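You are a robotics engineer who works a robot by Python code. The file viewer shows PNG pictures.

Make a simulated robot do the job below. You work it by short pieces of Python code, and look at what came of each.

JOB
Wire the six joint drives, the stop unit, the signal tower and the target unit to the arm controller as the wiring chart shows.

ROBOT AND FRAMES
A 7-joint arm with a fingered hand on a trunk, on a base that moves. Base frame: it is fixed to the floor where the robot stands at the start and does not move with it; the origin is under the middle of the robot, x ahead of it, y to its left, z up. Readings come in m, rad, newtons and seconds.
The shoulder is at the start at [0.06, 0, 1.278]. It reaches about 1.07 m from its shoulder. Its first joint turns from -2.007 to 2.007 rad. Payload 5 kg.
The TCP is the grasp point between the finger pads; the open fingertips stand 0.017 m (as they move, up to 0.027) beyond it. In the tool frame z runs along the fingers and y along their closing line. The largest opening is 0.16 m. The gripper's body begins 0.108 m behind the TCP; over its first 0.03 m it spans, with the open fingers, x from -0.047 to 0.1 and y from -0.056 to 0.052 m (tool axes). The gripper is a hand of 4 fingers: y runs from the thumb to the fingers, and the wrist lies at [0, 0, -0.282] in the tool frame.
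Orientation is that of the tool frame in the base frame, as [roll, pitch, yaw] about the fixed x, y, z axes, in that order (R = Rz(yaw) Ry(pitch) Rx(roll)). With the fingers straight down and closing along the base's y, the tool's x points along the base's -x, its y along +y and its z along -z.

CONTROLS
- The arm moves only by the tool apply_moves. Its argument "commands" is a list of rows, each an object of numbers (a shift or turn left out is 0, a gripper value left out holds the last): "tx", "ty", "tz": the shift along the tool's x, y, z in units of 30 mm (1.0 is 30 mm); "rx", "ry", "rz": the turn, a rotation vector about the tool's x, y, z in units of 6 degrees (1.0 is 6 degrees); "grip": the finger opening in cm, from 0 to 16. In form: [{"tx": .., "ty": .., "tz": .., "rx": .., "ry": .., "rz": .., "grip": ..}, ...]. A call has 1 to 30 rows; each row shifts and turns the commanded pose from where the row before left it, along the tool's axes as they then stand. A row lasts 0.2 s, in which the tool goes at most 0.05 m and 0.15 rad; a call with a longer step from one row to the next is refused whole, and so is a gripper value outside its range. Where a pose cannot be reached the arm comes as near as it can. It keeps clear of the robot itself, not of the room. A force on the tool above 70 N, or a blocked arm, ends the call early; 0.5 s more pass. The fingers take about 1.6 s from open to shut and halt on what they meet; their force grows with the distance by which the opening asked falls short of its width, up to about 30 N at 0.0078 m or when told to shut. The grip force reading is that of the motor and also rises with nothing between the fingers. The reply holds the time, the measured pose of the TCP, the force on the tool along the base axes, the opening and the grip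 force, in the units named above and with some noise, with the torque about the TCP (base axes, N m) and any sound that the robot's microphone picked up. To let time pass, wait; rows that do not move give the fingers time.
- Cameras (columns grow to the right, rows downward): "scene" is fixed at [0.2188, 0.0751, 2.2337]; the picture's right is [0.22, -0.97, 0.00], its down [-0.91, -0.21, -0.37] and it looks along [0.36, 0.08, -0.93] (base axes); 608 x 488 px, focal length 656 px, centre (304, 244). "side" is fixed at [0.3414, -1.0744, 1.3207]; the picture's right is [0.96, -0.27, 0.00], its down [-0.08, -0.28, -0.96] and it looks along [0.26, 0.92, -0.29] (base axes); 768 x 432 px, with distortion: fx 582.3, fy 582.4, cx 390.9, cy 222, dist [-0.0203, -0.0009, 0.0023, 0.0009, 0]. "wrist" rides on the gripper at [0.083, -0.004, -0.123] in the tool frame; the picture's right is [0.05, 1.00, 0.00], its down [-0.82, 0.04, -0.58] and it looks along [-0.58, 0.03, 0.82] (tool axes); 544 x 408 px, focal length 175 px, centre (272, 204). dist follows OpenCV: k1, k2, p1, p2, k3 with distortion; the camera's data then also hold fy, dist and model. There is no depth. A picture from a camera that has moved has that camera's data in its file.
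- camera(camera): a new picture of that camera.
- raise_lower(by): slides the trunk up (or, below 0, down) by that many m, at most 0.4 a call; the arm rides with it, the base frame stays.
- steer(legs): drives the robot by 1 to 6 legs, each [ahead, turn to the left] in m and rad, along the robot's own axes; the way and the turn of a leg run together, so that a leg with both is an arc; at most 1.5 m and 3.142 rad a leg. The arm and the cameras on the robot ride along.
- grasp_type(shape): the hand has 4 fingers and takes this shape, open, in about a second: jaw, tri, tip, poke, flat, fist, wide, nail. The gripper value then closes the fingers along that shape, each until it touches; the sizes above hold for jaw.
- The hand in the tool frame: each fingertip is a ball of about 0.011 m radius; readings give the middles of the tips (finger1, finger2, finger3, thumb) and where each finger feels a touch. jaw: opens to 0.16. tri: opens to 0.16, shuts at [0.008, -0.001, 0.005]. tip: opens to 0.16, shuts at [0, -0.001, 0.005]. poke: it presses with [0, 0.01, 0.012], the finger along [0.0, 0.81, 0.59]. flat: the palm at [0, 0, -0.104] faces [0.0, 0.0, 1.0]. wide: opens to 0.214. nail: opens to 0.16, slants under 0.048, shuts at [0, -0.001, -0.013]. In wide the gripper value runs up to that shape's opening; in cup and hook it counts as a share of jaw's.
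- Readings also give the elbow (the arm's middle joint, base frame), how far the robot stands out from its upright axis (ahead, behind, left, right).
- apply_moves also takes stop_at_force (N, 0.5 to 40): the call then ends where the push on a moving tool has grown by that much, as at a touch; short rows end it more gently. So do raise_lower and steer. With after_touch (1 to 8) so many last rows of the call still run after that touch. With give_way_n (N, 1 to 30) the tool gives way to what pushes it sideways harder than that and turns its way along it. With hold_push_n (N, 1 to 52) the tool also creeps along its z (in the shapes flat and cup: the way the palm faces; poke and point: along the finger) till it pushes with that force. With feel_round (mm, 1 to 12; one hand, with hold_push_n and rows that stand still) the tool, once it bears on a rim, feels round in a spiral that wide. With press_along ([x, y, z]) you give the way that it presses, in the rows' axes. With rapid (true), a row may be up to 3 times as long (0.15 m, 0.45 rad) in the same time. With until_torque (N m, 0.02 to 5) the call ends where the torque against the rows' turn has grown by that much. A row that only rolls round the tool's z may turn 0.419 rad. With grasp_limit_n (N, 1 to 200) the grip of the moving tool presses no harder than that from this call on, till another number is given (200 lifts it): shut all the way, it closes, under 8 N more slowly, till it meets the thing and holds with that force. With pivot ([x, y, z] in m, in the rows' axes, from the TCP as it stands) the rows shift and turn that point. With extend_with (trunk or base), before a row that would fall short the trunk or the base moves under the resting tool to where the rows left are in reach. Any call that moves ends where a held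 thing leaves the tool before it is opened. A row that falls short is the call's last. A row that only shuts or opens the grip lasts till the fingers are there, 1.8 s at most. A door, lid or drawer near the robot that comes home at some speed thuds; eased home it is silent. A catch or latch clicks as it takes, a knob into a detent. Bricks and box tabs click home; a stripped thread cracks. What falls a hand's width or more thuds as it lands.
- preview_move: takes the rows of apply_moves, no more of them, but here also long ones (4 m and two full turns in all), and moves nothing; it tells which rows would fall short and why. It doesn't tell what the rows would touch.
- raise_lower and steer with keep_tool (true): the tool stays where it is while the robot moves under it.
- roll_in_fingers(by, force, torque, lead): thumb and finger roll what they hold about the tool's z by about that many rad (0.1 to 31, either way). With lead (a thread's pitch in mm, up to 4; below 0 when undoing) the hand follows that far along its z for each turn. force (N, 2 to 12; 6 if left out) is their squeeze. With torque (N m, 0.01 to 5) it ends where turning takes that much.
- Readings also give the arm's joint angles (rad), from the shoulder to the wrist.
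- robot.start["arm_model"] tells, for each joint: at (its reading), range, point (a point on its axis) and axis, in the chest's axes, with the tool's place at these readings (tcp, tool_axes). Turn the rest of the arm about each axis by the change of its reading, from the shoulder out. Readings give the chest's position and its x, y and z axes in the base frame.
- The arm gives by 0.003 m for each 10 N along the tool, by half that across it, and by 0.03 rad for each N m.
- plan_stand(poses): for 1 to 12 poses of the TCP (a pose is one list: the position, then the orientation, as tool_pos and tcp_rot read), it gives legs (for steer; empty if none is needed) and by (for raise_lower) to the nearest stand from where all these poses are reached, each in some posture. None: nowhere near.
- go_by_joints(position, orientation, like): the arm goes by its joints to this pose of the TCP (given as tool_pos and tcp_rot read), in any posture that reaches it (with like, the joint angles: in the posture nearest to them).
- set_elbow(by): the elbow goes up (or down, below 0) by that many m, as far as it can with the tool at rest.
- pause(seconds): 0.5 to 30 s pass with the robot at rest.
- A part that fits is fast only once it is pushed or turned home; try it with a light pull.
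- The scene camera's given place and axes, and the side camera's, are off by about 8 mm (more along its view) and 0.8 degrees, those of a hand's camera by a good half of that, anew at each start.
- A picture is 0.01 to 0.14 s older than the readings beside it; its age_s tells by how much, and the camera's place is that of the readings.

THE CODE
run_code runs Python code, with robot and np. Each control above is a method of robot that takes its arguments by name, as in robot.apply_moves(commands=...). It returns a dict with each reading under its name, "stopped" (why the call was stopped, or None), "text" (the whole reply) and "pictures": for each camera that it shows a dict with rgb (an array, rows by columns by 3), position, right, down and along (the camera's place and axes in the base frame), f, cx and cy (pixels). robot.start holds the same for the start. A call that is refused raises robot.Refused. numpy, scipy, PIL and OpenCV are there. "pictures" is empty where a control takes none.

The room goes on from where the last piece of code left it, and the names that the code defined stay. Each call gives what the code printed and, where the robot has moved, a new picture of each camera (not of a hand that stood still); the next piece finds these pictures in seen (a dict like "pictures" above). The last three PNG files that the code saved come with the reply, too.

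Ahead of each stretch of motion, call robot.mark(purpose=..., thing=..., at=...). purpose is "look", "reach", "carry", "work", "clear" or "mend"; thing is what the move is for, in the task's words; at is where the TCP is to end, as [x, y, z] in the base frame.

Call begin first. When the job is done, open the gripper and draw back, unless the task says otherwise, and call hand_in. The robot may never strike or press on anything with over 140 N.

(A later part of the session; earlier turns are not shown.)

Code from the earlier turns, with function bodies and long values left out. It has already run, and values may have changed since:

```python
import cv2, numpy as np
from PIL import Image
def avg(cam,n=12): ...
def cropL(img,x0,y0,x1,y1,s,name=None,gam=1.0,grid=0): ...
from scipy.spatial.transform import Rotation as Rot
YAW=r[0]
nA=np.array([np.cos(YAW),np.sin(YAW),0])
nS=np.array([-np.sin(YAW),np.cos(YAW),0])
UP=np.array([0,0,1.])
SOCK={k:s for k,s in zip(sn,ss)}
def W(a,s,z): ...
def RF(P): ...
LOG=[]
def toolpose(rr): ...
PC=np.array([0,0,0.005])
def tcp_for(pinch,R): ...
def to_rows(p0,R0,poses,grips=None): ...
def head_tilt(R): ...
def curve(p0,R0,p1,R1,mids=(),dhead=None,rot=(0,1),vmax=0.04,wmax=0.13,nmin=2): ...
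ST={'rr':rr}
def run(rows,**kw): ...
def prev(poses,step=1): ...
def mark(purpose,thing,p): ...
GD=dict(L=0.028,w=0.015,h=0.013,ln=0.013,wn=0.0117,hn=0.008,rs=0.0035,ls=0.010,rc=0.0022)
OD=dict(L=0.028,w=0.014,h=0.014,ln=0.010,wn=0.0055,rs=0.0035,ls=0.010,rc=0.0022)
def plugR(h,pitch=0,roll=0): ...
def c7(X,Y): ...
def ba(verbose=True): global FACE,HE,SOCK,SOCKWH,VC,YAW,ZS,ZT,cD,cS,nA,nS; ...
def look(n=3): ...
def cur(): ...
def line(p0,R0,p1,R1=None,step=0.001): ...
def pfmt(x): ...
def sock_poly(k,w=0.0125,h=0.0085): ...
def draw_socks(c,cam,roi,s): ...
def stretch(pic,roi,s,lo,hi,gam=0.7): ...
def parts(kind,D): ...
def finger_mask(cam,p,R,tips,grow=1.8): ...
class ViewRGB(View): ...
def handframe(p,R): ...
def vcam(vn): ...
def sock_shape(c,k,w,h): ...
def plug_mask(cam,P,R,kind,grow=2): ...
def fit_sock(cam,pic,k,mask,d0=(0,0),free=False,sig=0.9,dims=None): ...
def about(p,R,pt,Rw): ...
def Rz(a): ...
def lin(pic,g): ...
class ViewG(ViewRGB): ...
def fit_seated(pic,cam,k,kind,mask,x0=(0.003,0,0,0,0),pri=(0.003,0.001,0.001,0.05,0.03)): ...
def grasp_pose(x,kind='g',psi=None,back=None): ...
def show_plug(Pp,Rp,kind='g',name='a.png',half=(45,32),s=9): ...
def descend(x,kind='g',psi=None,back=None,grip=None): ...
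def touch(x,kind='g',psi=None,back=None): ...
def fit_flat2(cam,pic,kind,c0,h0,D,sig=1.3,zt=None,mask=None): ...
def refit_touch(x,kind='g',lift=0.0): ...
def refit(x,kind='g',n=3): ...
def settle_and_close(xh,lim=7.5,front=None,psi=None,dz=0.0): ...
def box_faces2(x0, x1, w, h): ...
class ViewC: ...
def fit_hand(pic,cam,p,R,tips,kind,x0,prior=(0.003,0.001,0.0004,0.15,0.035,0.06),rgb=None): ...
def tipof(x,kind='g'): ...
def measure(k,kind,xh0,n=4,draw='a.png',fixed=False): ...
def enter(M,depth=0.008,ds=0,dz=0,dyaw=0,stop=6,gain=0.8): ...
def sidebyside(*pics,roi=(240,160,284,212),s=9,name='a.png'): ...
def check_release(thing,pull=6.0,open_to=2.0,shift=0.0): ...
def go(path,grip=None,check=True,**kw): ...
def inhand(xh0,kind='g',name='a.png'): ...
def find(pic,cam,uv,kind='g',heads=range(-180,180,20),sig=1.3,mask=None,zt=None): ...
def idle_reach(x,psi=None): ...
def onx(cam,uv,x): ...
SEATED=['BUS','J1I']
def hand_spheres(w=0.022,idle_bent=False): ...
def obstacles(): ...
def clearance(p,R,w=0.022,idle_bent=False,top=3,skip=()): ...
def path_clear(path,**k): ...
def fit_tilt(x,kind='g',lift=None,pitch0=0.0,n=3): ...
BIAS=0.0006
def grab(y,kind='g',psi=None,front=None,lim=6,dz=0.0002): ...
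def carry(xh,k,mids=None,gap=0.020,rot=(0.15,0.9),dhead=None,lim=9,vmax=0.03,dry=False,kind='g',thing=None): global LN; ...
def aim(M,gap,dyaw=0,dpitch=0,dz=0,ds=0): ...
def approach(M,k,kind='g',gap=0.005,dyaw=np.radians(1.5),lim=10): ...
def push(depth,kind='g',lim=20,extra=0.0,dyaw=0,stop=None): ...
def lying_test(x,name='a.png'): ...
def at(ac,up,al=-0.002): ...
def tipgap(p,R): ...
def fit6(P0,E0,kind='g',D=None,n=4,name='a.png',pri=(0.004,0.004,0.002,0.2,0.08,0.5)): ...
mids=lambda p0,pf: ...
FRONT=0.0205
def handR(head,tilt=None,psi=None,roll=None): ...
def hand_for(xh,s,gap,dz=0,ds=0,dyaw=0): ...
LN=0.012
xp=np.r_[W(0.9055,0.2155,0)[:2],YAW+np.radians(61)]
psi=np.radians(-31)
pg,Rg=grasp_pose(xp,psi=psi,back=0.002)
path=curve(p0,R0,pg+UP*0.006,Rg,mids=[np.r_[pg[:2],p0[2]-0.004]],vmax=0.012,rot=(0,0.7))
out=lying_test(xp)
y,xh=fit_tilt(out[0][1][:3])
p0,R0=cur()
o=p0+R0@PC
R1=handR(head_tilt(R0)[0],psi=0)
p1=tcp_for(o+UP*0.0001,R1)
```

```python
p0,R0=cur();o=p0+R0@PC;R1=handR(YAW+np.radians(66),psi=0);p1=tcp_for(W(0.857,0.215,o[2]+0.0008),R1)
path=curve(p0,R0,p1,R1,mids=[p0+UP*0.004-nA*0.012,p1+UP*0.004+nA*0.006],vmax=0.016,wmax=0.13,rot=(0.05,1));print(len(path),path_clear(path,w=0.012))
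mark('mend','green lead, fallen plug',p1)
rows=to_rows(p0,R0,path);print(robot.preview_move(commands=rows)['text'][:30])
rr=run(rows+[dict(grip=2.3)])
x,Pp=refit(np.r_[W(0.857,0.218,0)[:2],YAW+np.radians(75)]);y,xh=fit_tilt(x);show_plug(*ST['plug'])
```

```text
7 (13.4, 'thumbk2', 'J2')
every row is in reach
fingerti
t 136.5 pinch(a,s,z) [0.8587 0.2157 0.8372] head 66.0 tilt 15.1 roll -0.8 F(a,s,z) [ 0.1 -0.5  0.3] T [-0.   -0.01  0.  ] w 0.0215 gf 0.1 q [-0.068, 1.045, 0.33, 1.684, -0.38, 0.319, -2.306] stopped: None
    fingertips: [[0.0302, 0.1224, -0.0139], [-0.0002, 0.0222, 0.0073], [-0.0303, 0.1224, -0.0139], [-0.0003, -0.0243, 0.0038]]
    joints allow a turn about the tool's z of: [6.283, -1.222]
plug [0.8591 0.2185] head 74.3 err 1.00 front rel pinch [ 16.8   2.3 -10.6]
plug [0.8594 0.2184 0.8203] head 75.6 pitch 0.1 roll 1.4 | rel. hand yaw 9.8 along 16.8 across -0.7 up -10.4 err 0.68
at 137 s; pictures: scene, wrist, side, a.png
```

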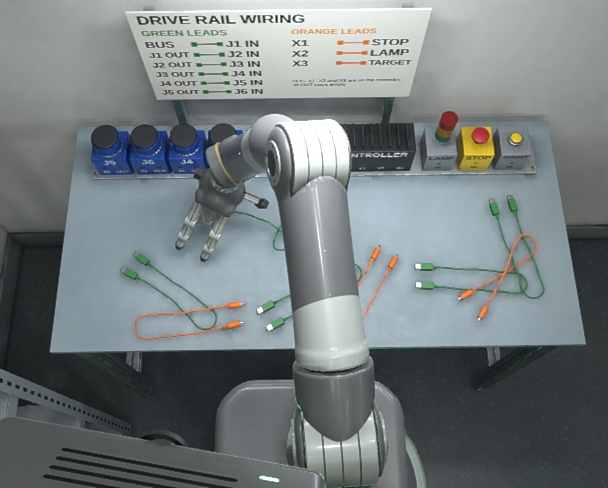

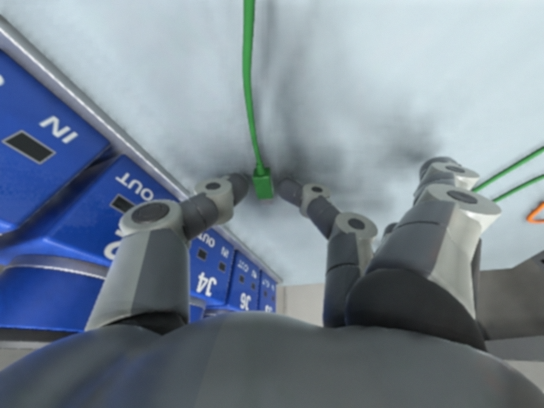

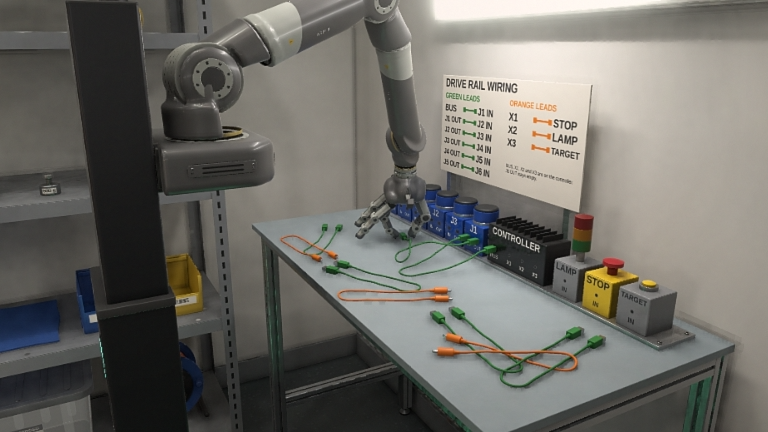

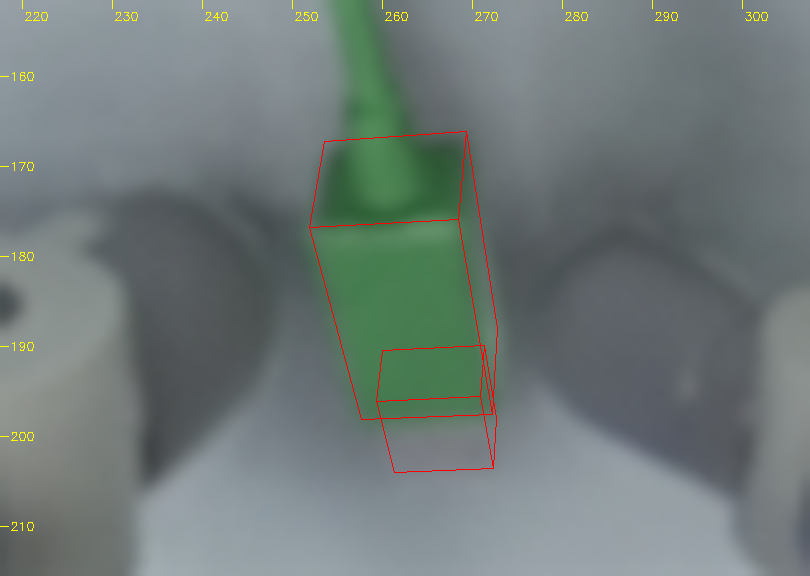

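```python
PSI=np.radians(13.5)
def touch(x,kind='g',psi=None,back=None):
    pg,Rg=grasp_pose(x,kind,psi,back);p0,R0=cur()
    t=np.r_[pg[:2],min(p0[2],pg[2]+0.003)]
    ang=np.linalg.norm(Rot.from_matrix(R0.T@Rg).as_rotvec())
    pre=curve(p0,R0,t,Rg,wmax=0.13) if ang>0.12 else [(t,Rg)]
    return run(to_rows(p0,R0,pre+line(t,Rg,np.r_[t[:2],pg[2]-0.004],step=0.001)),stop_at_force=2.5)
def grab(y,kind='g',psi=None,front=None,lim=5,dz=0.0001):
    front=FRONT if front is None else front;psi=PSI if psi is None else psi;D=GD if kind=='g' else OD;pit=y[3] if len(y)>3 else 0
    rr=touch(y,kind,psi,front-D['L']/2)
    if not rr['stopped']: print('NO TOUCH');return None
    y,xh=fit_tilt(y,kind,lift=0,pitch0=pit*0.8)
    p0,R0=cur();o,F=handframe(p0,R0);Rp=plugR(xh[3]);q=Rp.T@xh[:3]
    d=F@(Rp[:,0]*(q[0]-front)+Rp[:,1]*(q[1]+BIAS));dy=xh[3]+psi
    if np.linalg.norm(d)>0.006 or abs(dy)>0.15: print('PLUG MOVED');return None
    d[2]=dz;p1,R1=about(p0,R0,o,Rz(dy));p1=p1+d
    rr=run(to_rows(p0,R0,[(p1,R1)])+[dict(grip=0.0),dict()],grasp_limit_n=lim)
    return np.r_[plugR(-psi*0.8)@np.array([front,-BIAS,q[2]]),-psi*0.8,xh[4],0]
pg,Rg=grasp_pose(y);print(clearance(pg,Rg));mark('reach','green lead from J1 OUT, free plug',pg)
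xh0=grab(y)
if xh0 is not None: xh=inhand(xh0)
```

```text
[(16.6, 'thumbk2', 'J2'), (27.1, 'thumbk2', 'J2cap'), (34.3, 'thumbk2', 'J4')]
t 138.7 pinch(a,s,z) [0.8583 0.2113 0.8352] head 89.3 tilt 15.0 roll -0.5 F(a,s,z) [-0.3 -0.   0.3] T [0.01 0.01 0.01] w 0.0216 gf 0.1 q [0.075, 1.131, 0.496, 1.588, -0.571, 0.531, -2.733] stopped: stopped in row 9: the force on the tool changed by as much as was asked; the commanded pose now lies on the row's line, as far along as the tool got
    fingertips: [[0.0301, 0.1247, -0.0147], [-0.0002, 0.0222, 0.0073], [-0.0299, 0.1221, -0.0121], [-0.0003, -0.0243, 0.0038]]
    touch: [-, -, -, [0.0081, -0.0277, 0.0196]]
    joints allow a turn about the tool's z of: [6.283, -0.524]
    stopped in row 9: the force on the tool changed by as much as was asked; the commanded pose now lies on the row's line, as far along as the tool got
plug [0.8593 0.2186 0.8202] head 75.4 pitch 0.5 roll 0.5 | rel. hand yaw -13.7 along 21.4 across -0.2 up -8.8 err 0.69
t 139.8 pinch(a,s,z) [0.8584 0.2119 0.836 ] head 89.2 tilt 15.0 roll -0.6 F(a,s,z) [-0.3 -0.9  0.6] T [ 0.01 -0.03  0.01] w 0.0088 gf 5.2 q [0.073, 1.131, 0.496, 1.588, -0.571, 0.531, -2.731] stopped: None
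    mean force: [0.44, -0.05, 1.36]
    fingertips: [[0.0299, 0.1221, -0.0123], [-0.0009, 0.0147, 0.0068], [-0.0295, 0.12, -0.0111], [0.0004, -0.0187, 0.0056]]
    touch: [-, [0.0011, 0.0072, 0.0074], -, [0.0014, -0.0123, 0.0103]]
    joints allow a turn about the tool's z of: [6.283, -0.524]
in hand fwd 19.3 left -4.2 up -8.7 mm, yaw -10.7 pitch 0.2 roll 2.0 tip [31.1 -6.4 -8.6] err 0.96
at 140 s; pictures: scene, wrist, side, a.png
```

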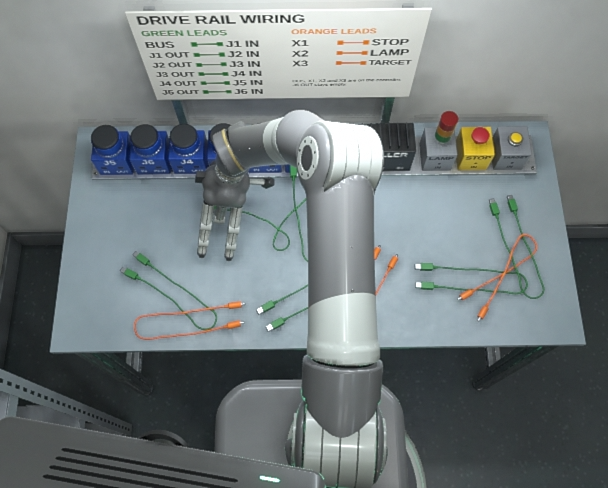

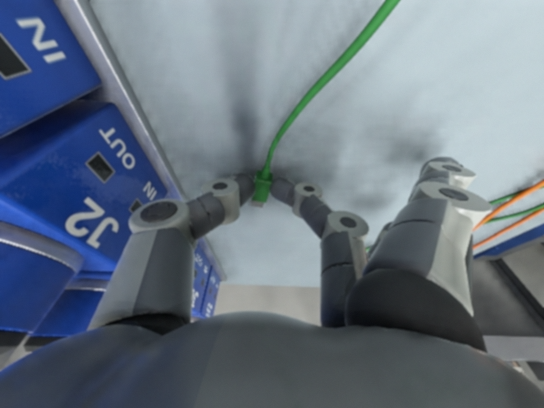

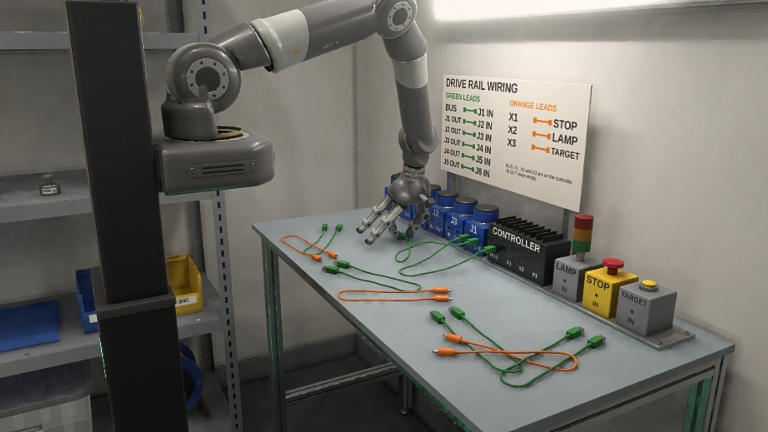

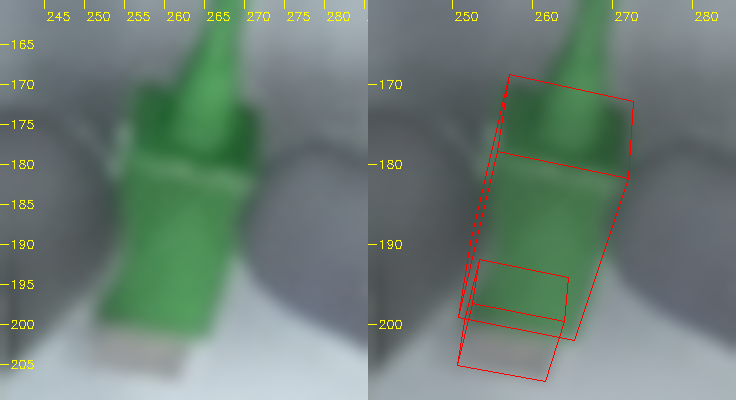

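```python
def carry(xh,k,mids=None,gap=0.015,rot=(0.15,0.9),dhead=None,lim=None,vmax=0.035,dry=False,kind='g',thing=None,dyaw=np.radians(2),wmax=0.135):
    global LN
    LN=(GD if kind=='g' else OD)['ln']
    p0,R0=cur();pf,Rf=hand_for(np.r_[xh[:5],xh[5]*0.5],SOCK[k],gap,dyaw=dyaw)
    mids=[p0+UP*0.06,pf-nA*0.05+UP*0.025] if mids is None else mids(p0,pf)
    path=curve(p0,R0,pf,Rf,mids=mids,rot=rot,dhead=dhead,vmax=vmax,wmax=wmax)
    pc=path_clear(path,w=0.012,idle_bent=True);print(len(path),'rows; clearance',pc)
    if dry: prev(path,1 if len(path)<=30 else 2);return path
    if pc[0]<3: print('TOO TIGHT');return None
    mark('carry',thing or (('green lead to '+k[:2]+(' IN' if k[2]=='I' else ' OUT')) if k[0]=='J' else 'orange lead to '+k),pf)
    if go(path,**({} if lim is None else dict(grasp_limit_n=lim))) is None: return None
    return measure(k,kind,xh)
M=carry(xh,'J2I',mids=lambda p0,pf:[p0+UP*0.035,pf-nA*0.04+UP*0.004],rot=(0.05,0.8),gap=0.014)
```

```text
13 rows; clearance (19.6, 'thumbk2', 'J2')
t 142.9 pinch(a,s,z) [0.9015 0.2106 0.8739] head 13.0 tilt 14.2 roll -1.0 F(a,s,z) [ 0.2 -0.1 -0.1] T [ 0.01 -0.    0.  ] w 0.0085 gf 5.4 q [-0.475, 0.969, -0.098, 1.628, -0.044, 0.354, -1.501] stopped: None
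    fingertips: [[0.0305, 0.1013, 0.001], [-0.0009, 0.0147, 0.0068], [-0.0297, 0.1003, 0.0019], [0.0004, -0.0187, 0.0056]]
    touch: [-, [0.0013, 0.007, 0.0079], -, [-0.0016, -0.0081, 0.0071]]
    joints allow a turn about the tool's z of: [5.585, -2.269]
hand fwd 19.2 left -2.8 up -9.0 mm, yaw -7.3 pitch -1.1 roll 0.6 tip [31.1 -4.3 -9.2] 1.07
sock d [-0.19 -0.16] +- [0.03 0.03] 0.9 | socket - tip (a,s,z) mm [15.54 -3.86  0.83] plug yaw 5.7 pitch -1.7 roll -0.6 idle gap 31.5 thumb gap 30.2
at 143 s; pictures: scene, wrist, side, a.png
```

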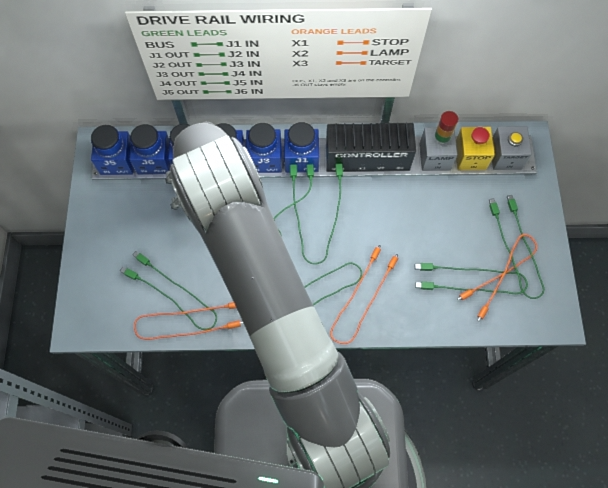

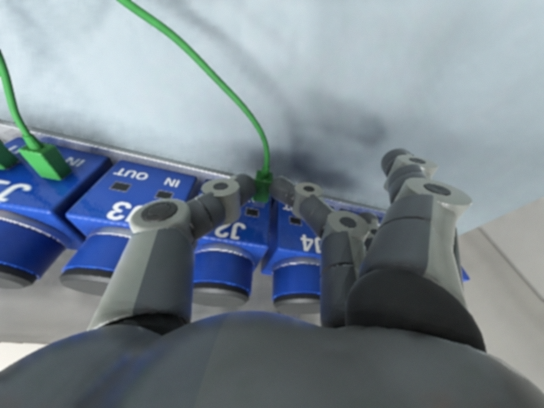

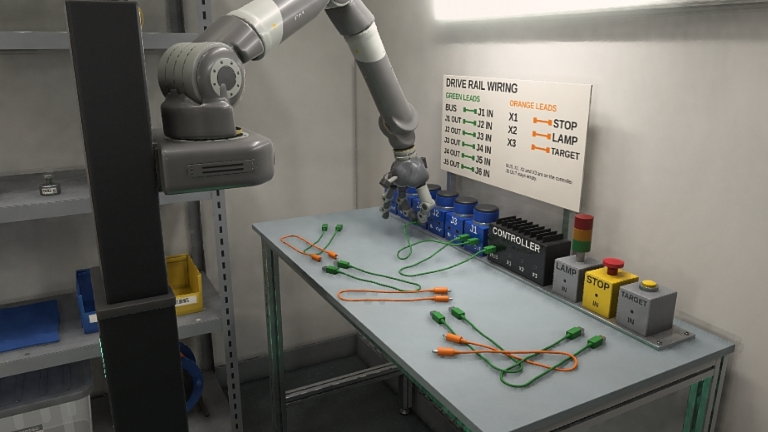

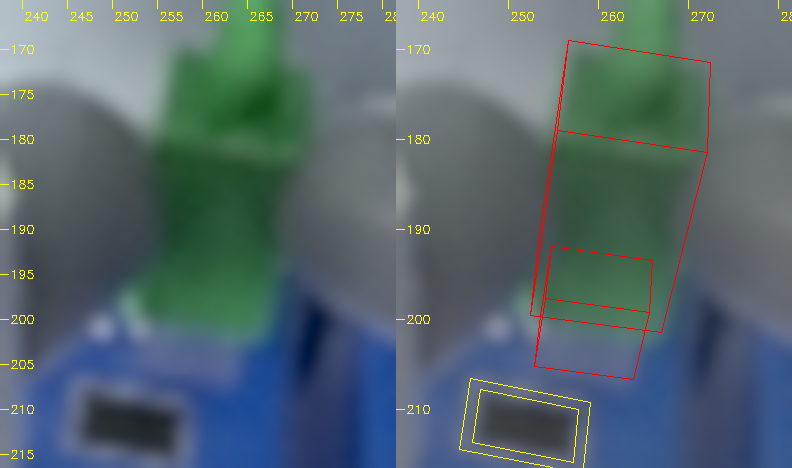

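```python
def approach(M,k,kind='g',gap=0.0045,dyaw=np.radians(3),lim=None):
    p0,R0=cur();p1,R1=aim(M,gap,dyaw=dyaw);pe,Re=aim(M,-(GD if kind=='g' else OD)['ln'],dyaw=dyaw);print('clearance when home',clearance(pe,Re,w=0.011,idle_bent=True))
    mark('work',('green' if kind=='g' else 'orange')+' plug into '+((k[:2]+(' IN' if k[2]=='I' else ' OUT')) if k[0]=='J' else k),pe)
    run(to_rows(p0,R0,curve(p0,R0,p1,R1,vmax=0.008,nmin=2)),**({} if lim is None else dict(grasp_limit_n=lim)))
    return measure(k,kind,M['x'],fixed=True)
M=approach(M,'J2I',dyaw=np.radians(4))
```

```text
clearance when home [(-0.9, 'idle_front', 'J4'), (3.4, 'thumbk1', 'J2'), (12.7, 'idle_front', 'J4cap')]
t 144.0 pinch(a,s,z) [0.9131 0.2079 0.873 ] head 11.1 tilt 16.0 roll -0.3 F(a,s,z) [-0.1 -0.4  0.7] T [-0.   -0.01  0.02] w 0.0084 gf 5.0 q [-0.466, 0.976, -0.099, 1.625, -0.024, 0.312, -1.473] stopped: None
    fingertips: [[0.0305, 0.1013, 0.001], [-0.0009, 0.0147, 0.0068], [-0.0297, 0.1003, 0.0019], [-0.0005, -0.0179, 0.005]]
    touch: [-, [0.0007, 0.0075, 0.0065], -, [-0.0002, -0.0079, 0.0075]]
    joints allow a turn about the tool's z of: [5.585, -2.269]
hand fwd 19.0 left -2.0 up -9.0 mm, yaw -5.0 pitch -1.1 roll 3.1 tip [30.9 -3.  -9.2] 0.8
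sock d [-1.    0.65] +- [0.07 0.09] 0.97 | socket - tip (a,s,z) mm [ 3.5  -0.87  1.38] plug yaw 4.8 pitch 0.1 roll 1.6 idle gap 16.3 thumb gap 18.4
at 144 s; pictures: scene, wrist, side, a.png
```

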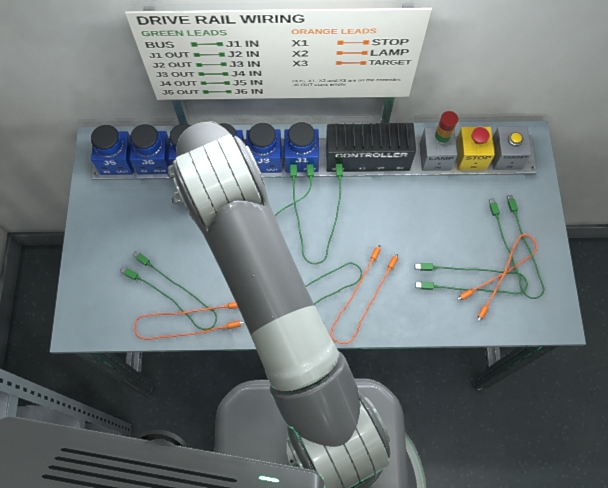

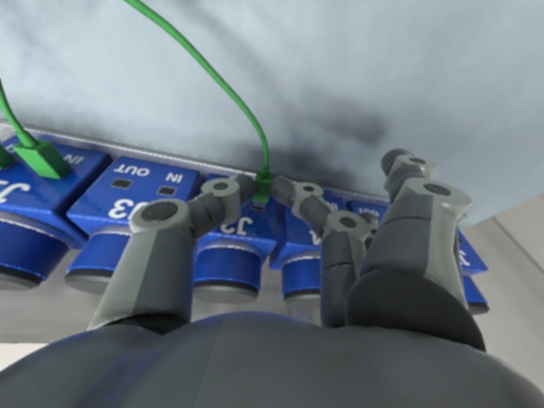

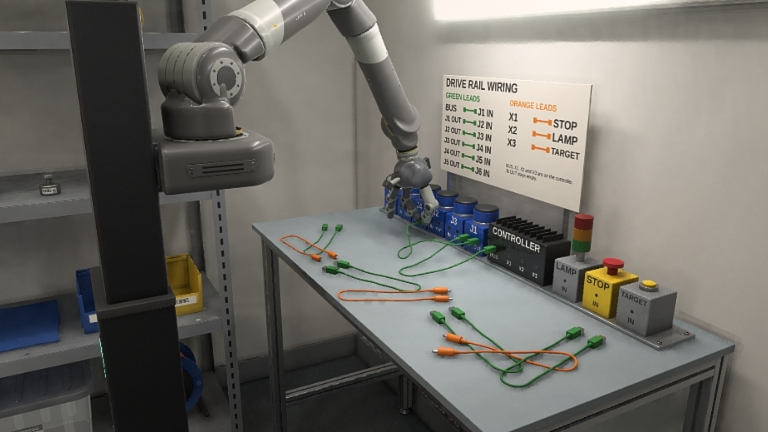

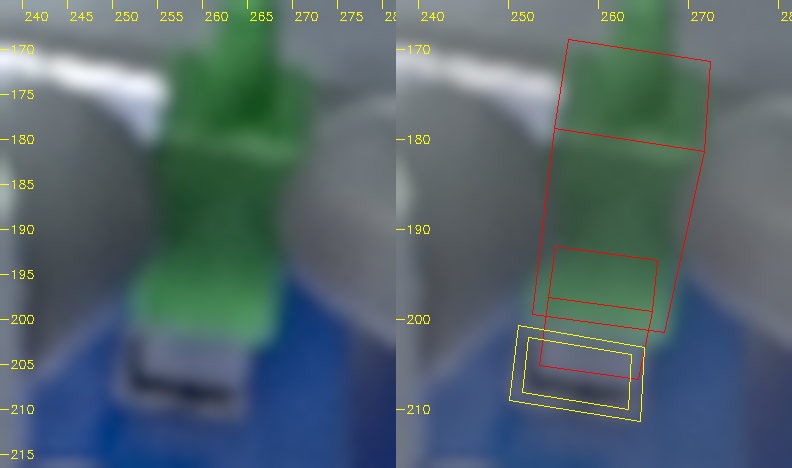

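```python
rr=enter(M,depth=0.0065,ds=-0.0002,dz=0.0004,gain=0,stop=4.5)
look(3);Image.fromarray(stretch(ST['pic'],(238,165,284,218),9,10,190)).save('a.png')
```

```text
t 146.6 pinch(a,s,z) [0.9187 0.2084 0.8743] head 11.1 tilt 16.0 roll -0.3 F(a,s,z) [-2.1  0.1  0.5] T [-0.01  0.03 -0.02] w 0.0083 gf 4.9 q [-0.459, 0.981, -0.098, 1.606, -0.031, 0.328, -1.478] stopped: stopped in row 8: the force on the tool changed by as much as was asked; the commanded pose now lies on the row's line, as far along as the tool got
    fingertips: [[0.0305, 0.1013, 0.001], [-0.0009, 0.0147, 0.0068], [-0.0297, 0.1003, 0.0019], [-0.0005, -0.0179, 0.005]]
    touch: [-, [0.0019, 0.0075, 0.0068], -, [0.0003, -0.0081, 0.0067]]
    joints allow a turn about the tool's z of: [5.585, -2.269]
    stopped in row 8: the force on the tool changed by as much as was asked; the commanded pose now lies on the row's line, as far along as the tool got
depth about 2.0 mm
at 147 s; pictures: scene, wrist, side, a.png
```

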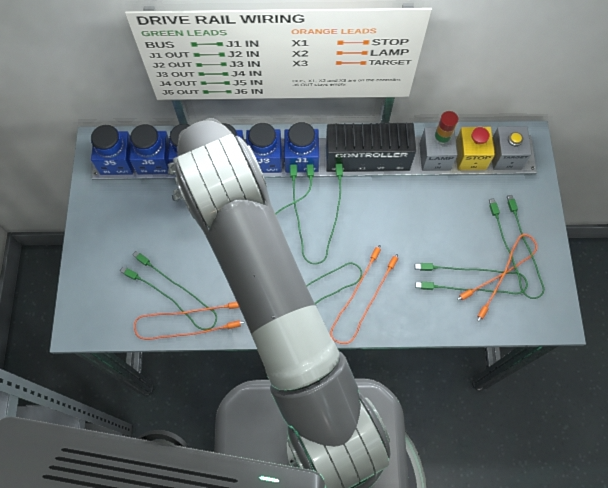

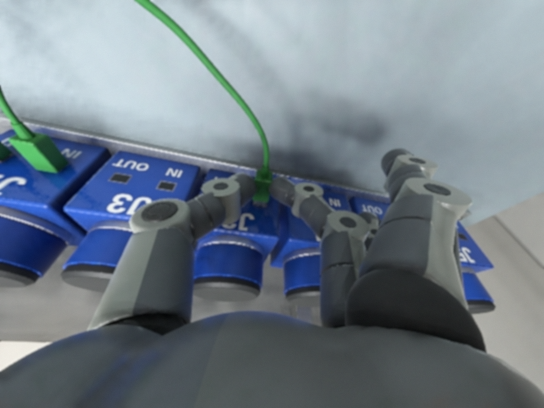

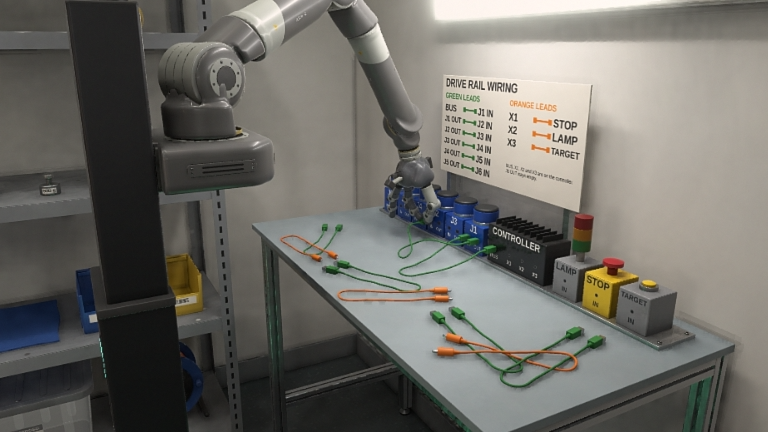

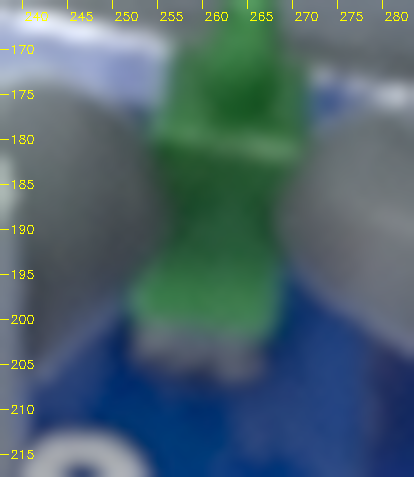

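```python
M2=measure('J2I','g',M['x'],n=8,fixed=True)
Image.fromarray(np.hstack([stretch(ST['pic'],(245,190,275,215),20,20,140)])).save('b.png')
for i in (27,48,38,len(LOG)-1):
    rows,kw,r=LOG[i];print(i,len(rows),kw,r['stopped'],RF(np.array(r['contact_force'])).round(1),RF(np.array(r['tool_pos'])))
```

```text
hand fwd 17.6 left -2.3 up -8.5 mm, yaw -5.6 pitch -2.5 roll 1.2 tip [29.5 -3.4 -9. ] 0.86
sock d [1.08 2.83] +- [0.45 0.45] 0.62 | socket - tip (a,s,z) mm [-1.19  1.93  2.77] plug yaw 5.0 pitch -0.6 roll 1.2 idle gap 10.7 thumb gap 13.0
27 11 {'stop_at_force': 6} None [-6.2 -0.6  1.4] [0.9184 0.0324 0.8798]
48 10 {'stop_at_force': 5.5} None [-3.9 -0.3 -0.4] [ 0.9178 -0.0054  0.8776]
38 12 {'stop_at_force': 7} stopped in row 8: the force on the tool changed by as much as was asked; the commanded pose now lies on the row's line, as far along as the tool got [-0.3  0.9 -1. ] [ 0.917  -0.0067  0.8805]
74 9 {'stop_at_force': 4.5} stopped in row 8: the force on the tool changed by as much as was asked; the commanded pose now lies on the row's line, as far along as the tool got [-2.1  0.1  0.5] [0.9174 0.2081 0.8791]
at 147 s; pictures: a.png, b.png
```

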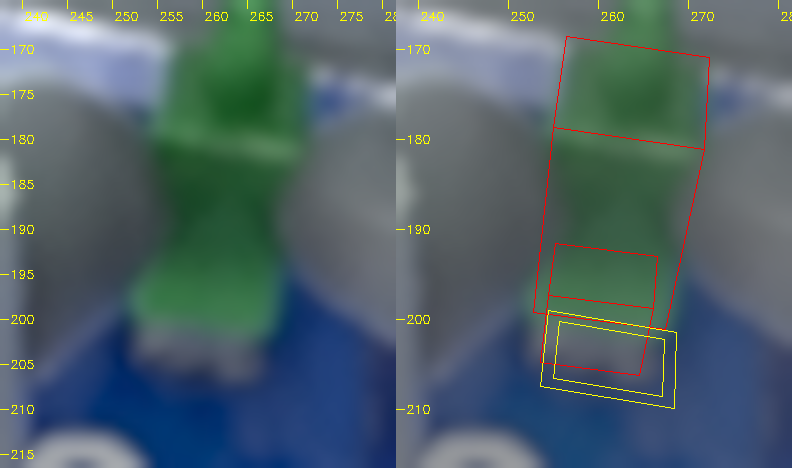

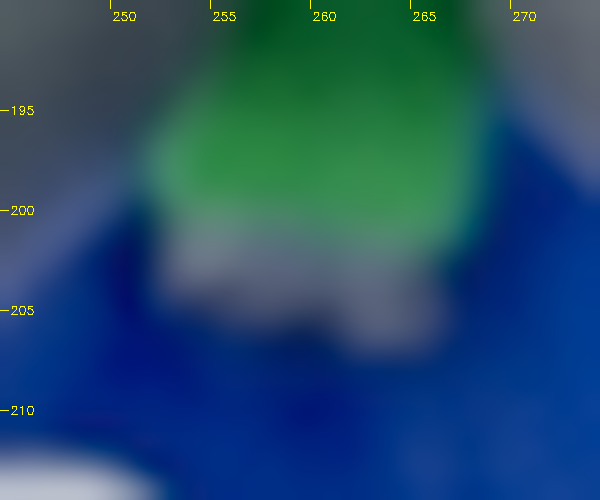

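```python
p0,R0=cur();a0=RF(p0)[0]
rr=run(to_rows(p0,R0,line(p0,R0,p0+nA*0.0055,step=0.0014)),stop_at_force=7,grasp_limit_n=9)
look(3);ST['depth']=0.0022+RF(ST['p'])[0]-a0;print('depth',ST['depth'])
Image.fromarray(stretch(ST['pic'],(238,165,284,218),9,10,190)).save('a.png')
```

```text
t 147.6 pinch(a,s,z) [0.9212 0.2082 0.8743] head 11.2 tilt 15.8 roll -0.2 F(a,s,z) [-6.4 -0.9  1.3] T [-0.02  0.03 -0.01] w 0.0082 gf 8.5 q [-0.456, 0.988, -0.096, 1.59, -0.035, 0.342, -1.484] stopped: None
    fingertips: [[0.0304, 0.0947, 0.0035], [-0.0009, 0.0147, 0.0068], [-0.0298, 0.0938, 0.0039], [0.0, -0.0183, 0.0042]]
    touch: [-, [0.0012, 0.0071, 0.0069], -, [-0.0003, -0.0081, 0.0066]]
    joints allow a turn about the tool's z of: [5.585, -2.269]
depth 0.005356519685415284
at 148 s; pictures: scene, wrist, side, a.png
```

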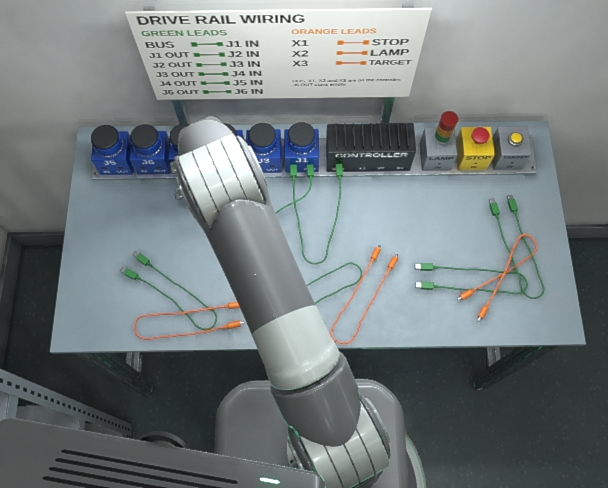

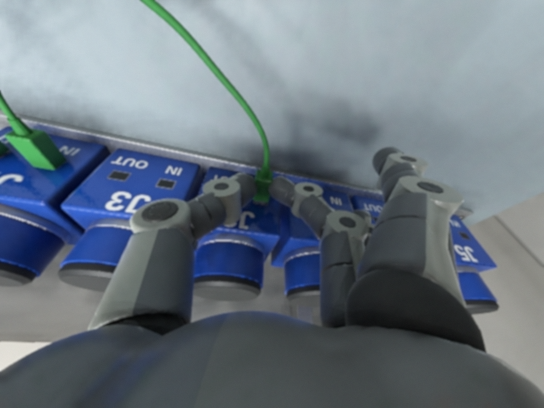

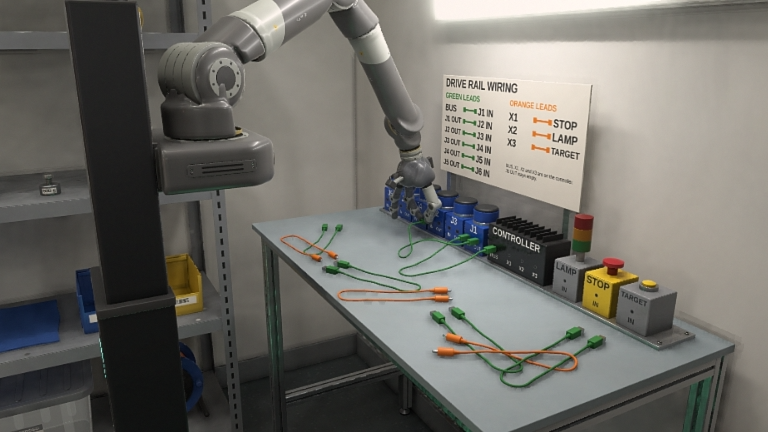

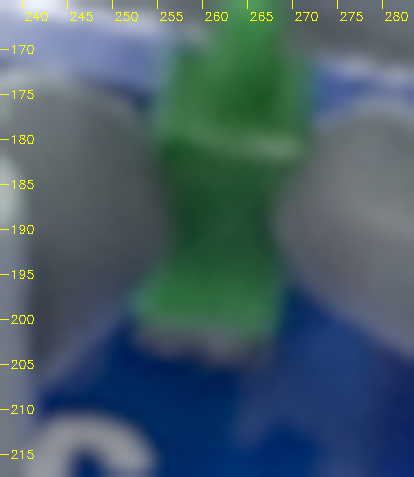

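```python
rr=push(0.005,dyaw=np.radians(1.5))
Image.fromarray(stretch(ST['pic'],(238,165,284,218),9,10,190)).save('a.png')
```

```text
t 150.3 pinch(a,s,z) [0.9238 0.2069 0.8746] head 11.9 tilt 15.7 roll -0.2 F(a,s,z) [-6.9  0.   2.3] T [-0.03 -0.   -0.04] w 0.0082 gf 20.0 q [-0.438, 0.991, -0.08, 1.58, -0.049, 0.353, -1.503] stopped: stopped in row 9: the force on the tool changed by as much as was asked; the commanded pose now lies on the row's line, as far along as the tool got
    fingertips: [[0.0304, 0.0947, 0.0035], [-0.0009, 0.0147, 0.0068], [-0.0303, 0.0956, 0.0042], [0.0004, -0.0165, 0.0041]]
    touch: [-, [0.0006, 0.0083, 0.0059], -, [-0.0007, -0.0069, 0.0057]]
    joints allow a turn about the tool's z of: [5.585, -2.269]
    stopped in row 9: the force on the tool changed by as much as was asked; the commanded pose now lies on the row's line, as far along as the tool got
depth about 7.0 mm heard None
at 150 s; pictures: scene, wrist, side, a.png
```

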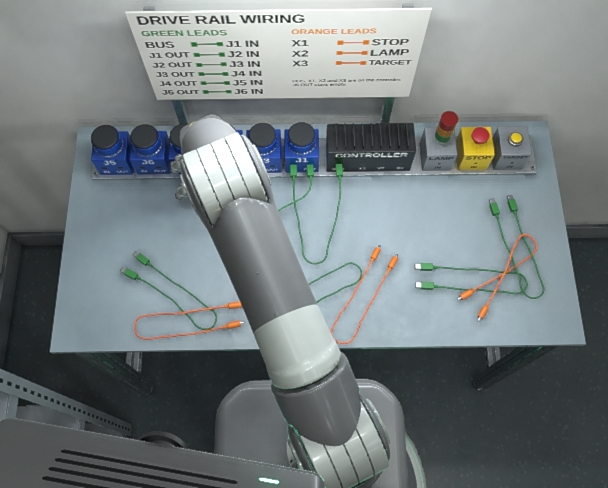

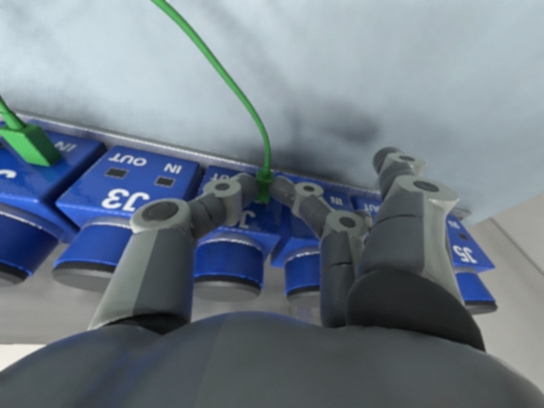

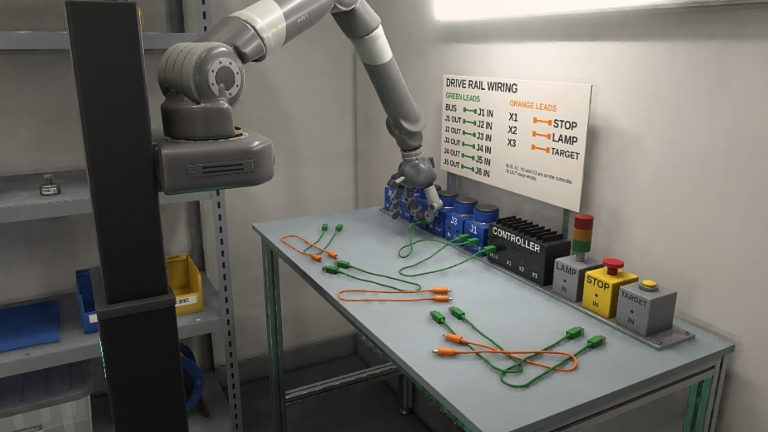

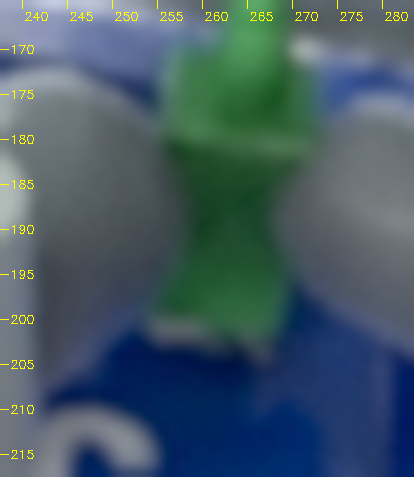

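```python
for i in (14,28,49):
    rows,kw,r=LOG[i];p_,R_=toolpose(r);print(i,len(rows),kw,bool(r['stopped']),RF(np.array(r['contact_force'])).round(1),RF(p_+R_@PC),r.get('heard'))
p0,R0=cur();print(RF(p0+R0@PC),SOCK['J2I'])
p1=p0-nA*0.002+nS*0.0027+UP*0.0004
rr=run(to_rows(p0,R0,line(p0,R0,p1,step=0.0013)),grasp_limit_n=8)
M2=measure('J2I','g',M['x'],n=4);print(RF(ST['p']+ST['R']@PC))
```

```text
14 10 {'stop_at_force': 21} False [-15.6  -1.3   1.7] [ 0.9294 -0.072   0.8659] snap
28 9 {'stop_at_force': 17} False [-13.8  -0.7   2.9] [0.9268 0.0318 0.8751] snap
49 9 {'stop_at_force': 19.12193637356785, 'grasp_limit_n': 20} False [-12.   -0.2   1.6] [ 0.9291 -0.0064  0.8732] snap
[0.9228 0.2068 0.8745] 0.21012638032550882
t 151.2 pinch(a,s,z) [0.9221 0.2072 0.8742] head 11.9 tilt 15.7 roll -0.3 F(a,s,z) [-4.5 -3.2  0.9] T [ 0.02  0.03 -0.06] w 0.0081 gf 8.2 q [-0.443, 0.99, -0.084, 1.581, -0.049, 0.353, -1.497] stopped: None
    fingertips: [[0.0301, 0.0942, 0.0049], [-0.0009, 0.0147, 0.0068], [-0.0298, 0.094, 0.0053], [-0.0002, -0.0185, 0.0037]]
    touch: [-, [0.001, 0.0065, 0.0069], -, [0.0001, -0.0072, 0.0074]]
    joints allow a turn about the tool's z of: [5.585, -2.269]
hand fwd 18.1 left -2.5 up -9.4 mm, yaw -6.9 pitch -3.0 roll -1.4 tip [ 30.   -3.9 -10. ] 1.03
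sock d [0.11 0.55] +- [0.74 0.52] 0.74 | socket - tip (a,s,z) mm [-5.47  0.31  1.16] plug yaw 5.0 pitch -2.2 roll -1.7 idle gap 5.7 thumb gap 8.7
[0.9221 0.2076 0.875 ]
at 151 s; pictures: scene, wrist, side, a.png
```

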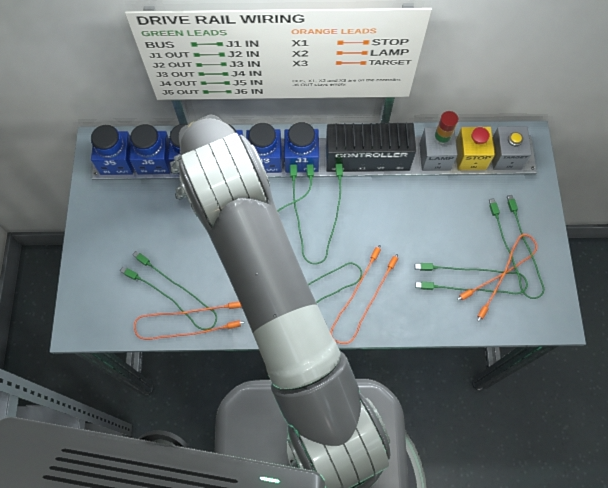

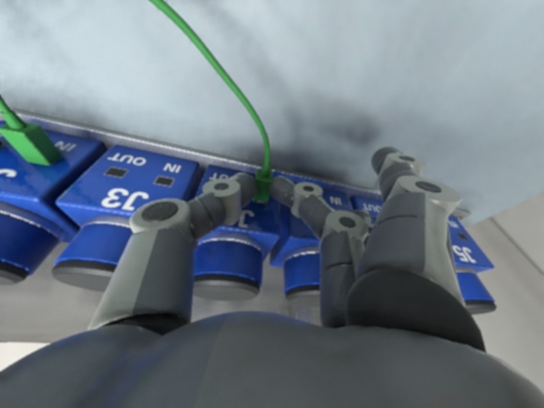

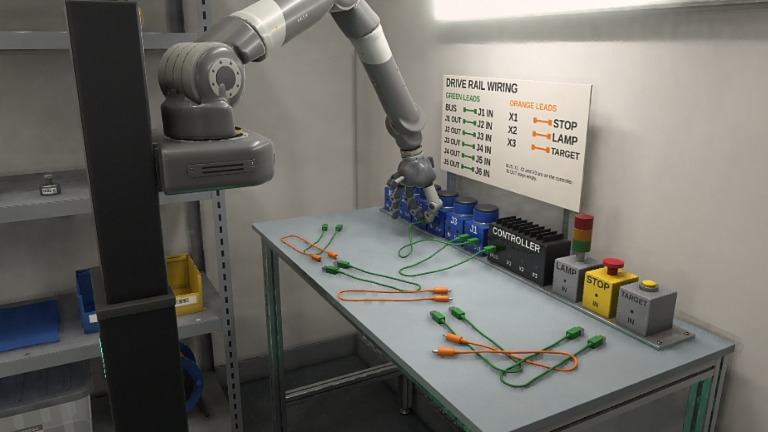

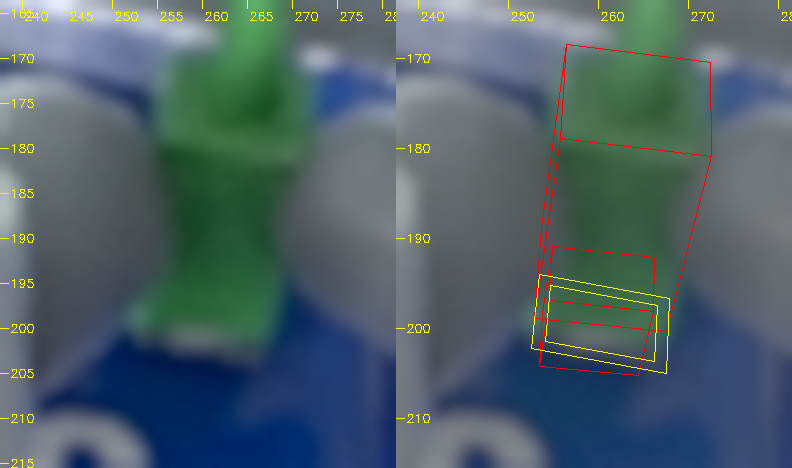

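```python
p0,R0=cur()
p1=p0+nA*0.0145+nS*0.0005
rr=run(to_rows(p0,R0,line(p0,R0,p1,step=0.0015)),stop_at_force=27,grasp_limit_n=24)
look(3);print(rr.get('heard'),RF(ST['p']+ST['R']@PC))
Image.fromarray(stretch(ST['pic'],(238,165,284,218),9,10,190)).save('a.png')
```

```text
t 153.4 pinch(a,s,z) [0.9292 0.207  0.8745] head 11.9 tilt 15.1 roll -0.4 F(a,s,z) [-21.8  -4.1   5.3] T [-0.03  0.11 -0.14] w 0.0078 gf 24.4 q [-0.435, 1.007, -0.08, 1.541, -0.061, 0.393, -1.51] stopped: None
    fingertips: [[0.0297, 0.096, 0.004], [-0.0009, 0.0147, 0.0068], [-0.0299, 0.0955, 0.0042], [0.0004, -0.0173, 0.0042]]
    touch: [-, [0.0015, 0.0081, 0.0054], [-0.0399, 0.0924, 0.0073], [0.001, -0.0082, 0.007]]
    joints allow a turn about the tool's z of: [5.585, -2.094]
    heard: snap
snap [0.9287 0.2078 0.875 ]
at 153 s; pictures: scene, wrist, side, a.png
```

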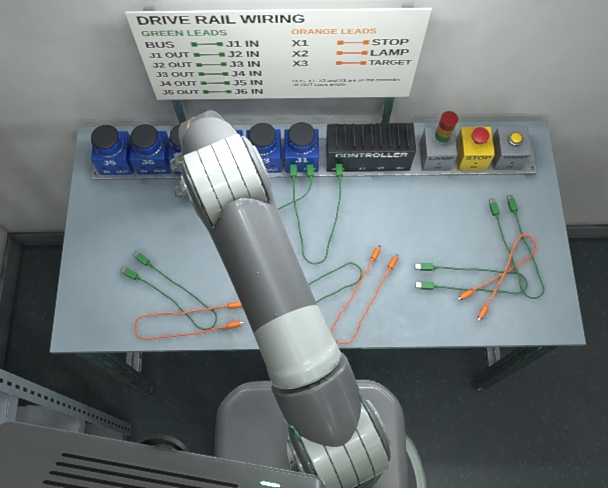

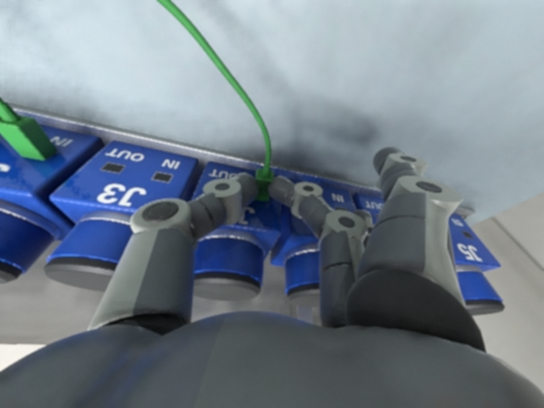

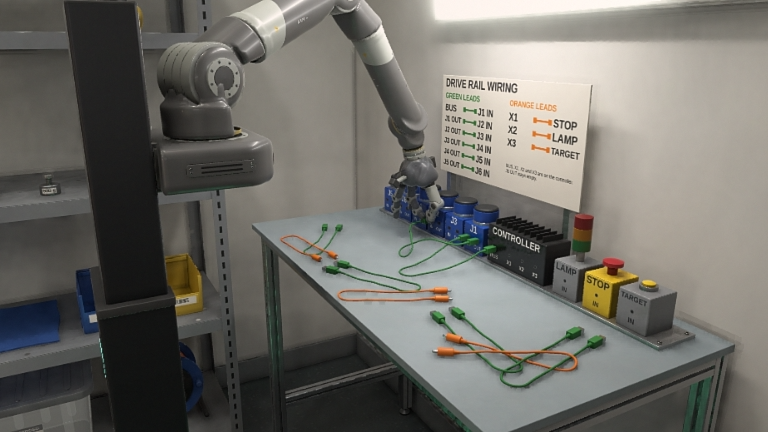

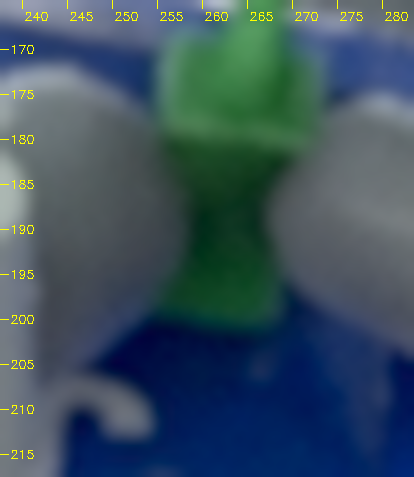

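```python
def check_release(thing,pull=6.0,open_to=2.0,shift=0.0):
    p0,R0=cur();Fv=RF(ST['rr']['contact_force']);Fa=Fv[0];b=max(0,-Fa)*0.00056;d=b+pull*0.00058;side=nS*Fv[1]*0.0004
    rr=run(to_rows(p0,R0,[(p0-nA*x+side*u,R0) for x,u in((b*0.6,0.6),(b+0.001,1),(d,1),(d,1))]))
    look(1);Fa=RF(rr['contact_force'])[0];mv=RF(p0-ST['p'])[0];print('pull %.1f N, moved %.1f mm'%(Fa,mv*1000))
    if Fa<pull*0.55: print('NOT HELD');return False
    p0,R0=cur();mark('clear',thing,p0+UP*0.03-nA*0.015);f=nA*Fa*0.0005
    run(to_rows(p0,R0,[(p0+f,R0),(p0+f+nS*shift,R0)],[None,open_to]),grasp_limit_n=200);return True
if check_release('green lead at J2 IN',open_to=2.1): SEATED.append('J2I')
sc=avg('scene',4);sdp=avg('side',4)
Image.fromarray(cropL(sc['rgb'],400,185,560,335,7)).save('a.png');Image.fromarray(cropL(sdp['rgb'],420,300,620,400,6,gam=0.8)).save('b.png')
```

```text
t 154.3 pinch(a,s,z) [0.9271 0.2076 0.8745] head 12.4 tilt 16.4 roll -0.4 F(a,s,z) [ 5.5 -1.  -1.5] T [ 0.01 -0.04 -0.09] w 0.0076 gf 23.9 q [-0.443, 0.99, -0.084, 1.585, -0.054, 0.335, -1.491] stopped: None
    fingertips: [[0.0297, 0.096, 0.004], [0.0, 0.0132, 0.0079], [-0.0299, 0.0955, 0.0042], [0.0004, -0.0173, 0.0042]]
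    touch: [-, [0.0011, 0.0065, 0.0075], -, [0.0, -0.0079, 0.0068]]
    joints allow a turn about the tool's z of: [5.585, -2.269]
pull 5.5 N, moved 2.9 mm
t 156.0 pinch(a,s,z) [0.9265 0.2076 0.8739] head 12.5 tilt 16.1 roll -0.4 F(a,s,z) [ 0.3 -0.4 -0.1] T [ 0.02 -0.03  0.  ] w 0.021 gf 0.1 q [-0.438, 0.991, -0.079, 1.58, -0.058, 0.342, -1.496] stopped: None
    fingertips: [[0.0299, 0.1226, -0.0138], [-0.0001, 0.0216, 0.0064], [-0.0299, 0.1251, -0.0154], [-0.0001, -0.023, 0.0038]]
    joints allow a turn about the tool's z of: [5.585, -2.269]
at 156 s; pictures: scene, wrist, side, a.png, b.png
```

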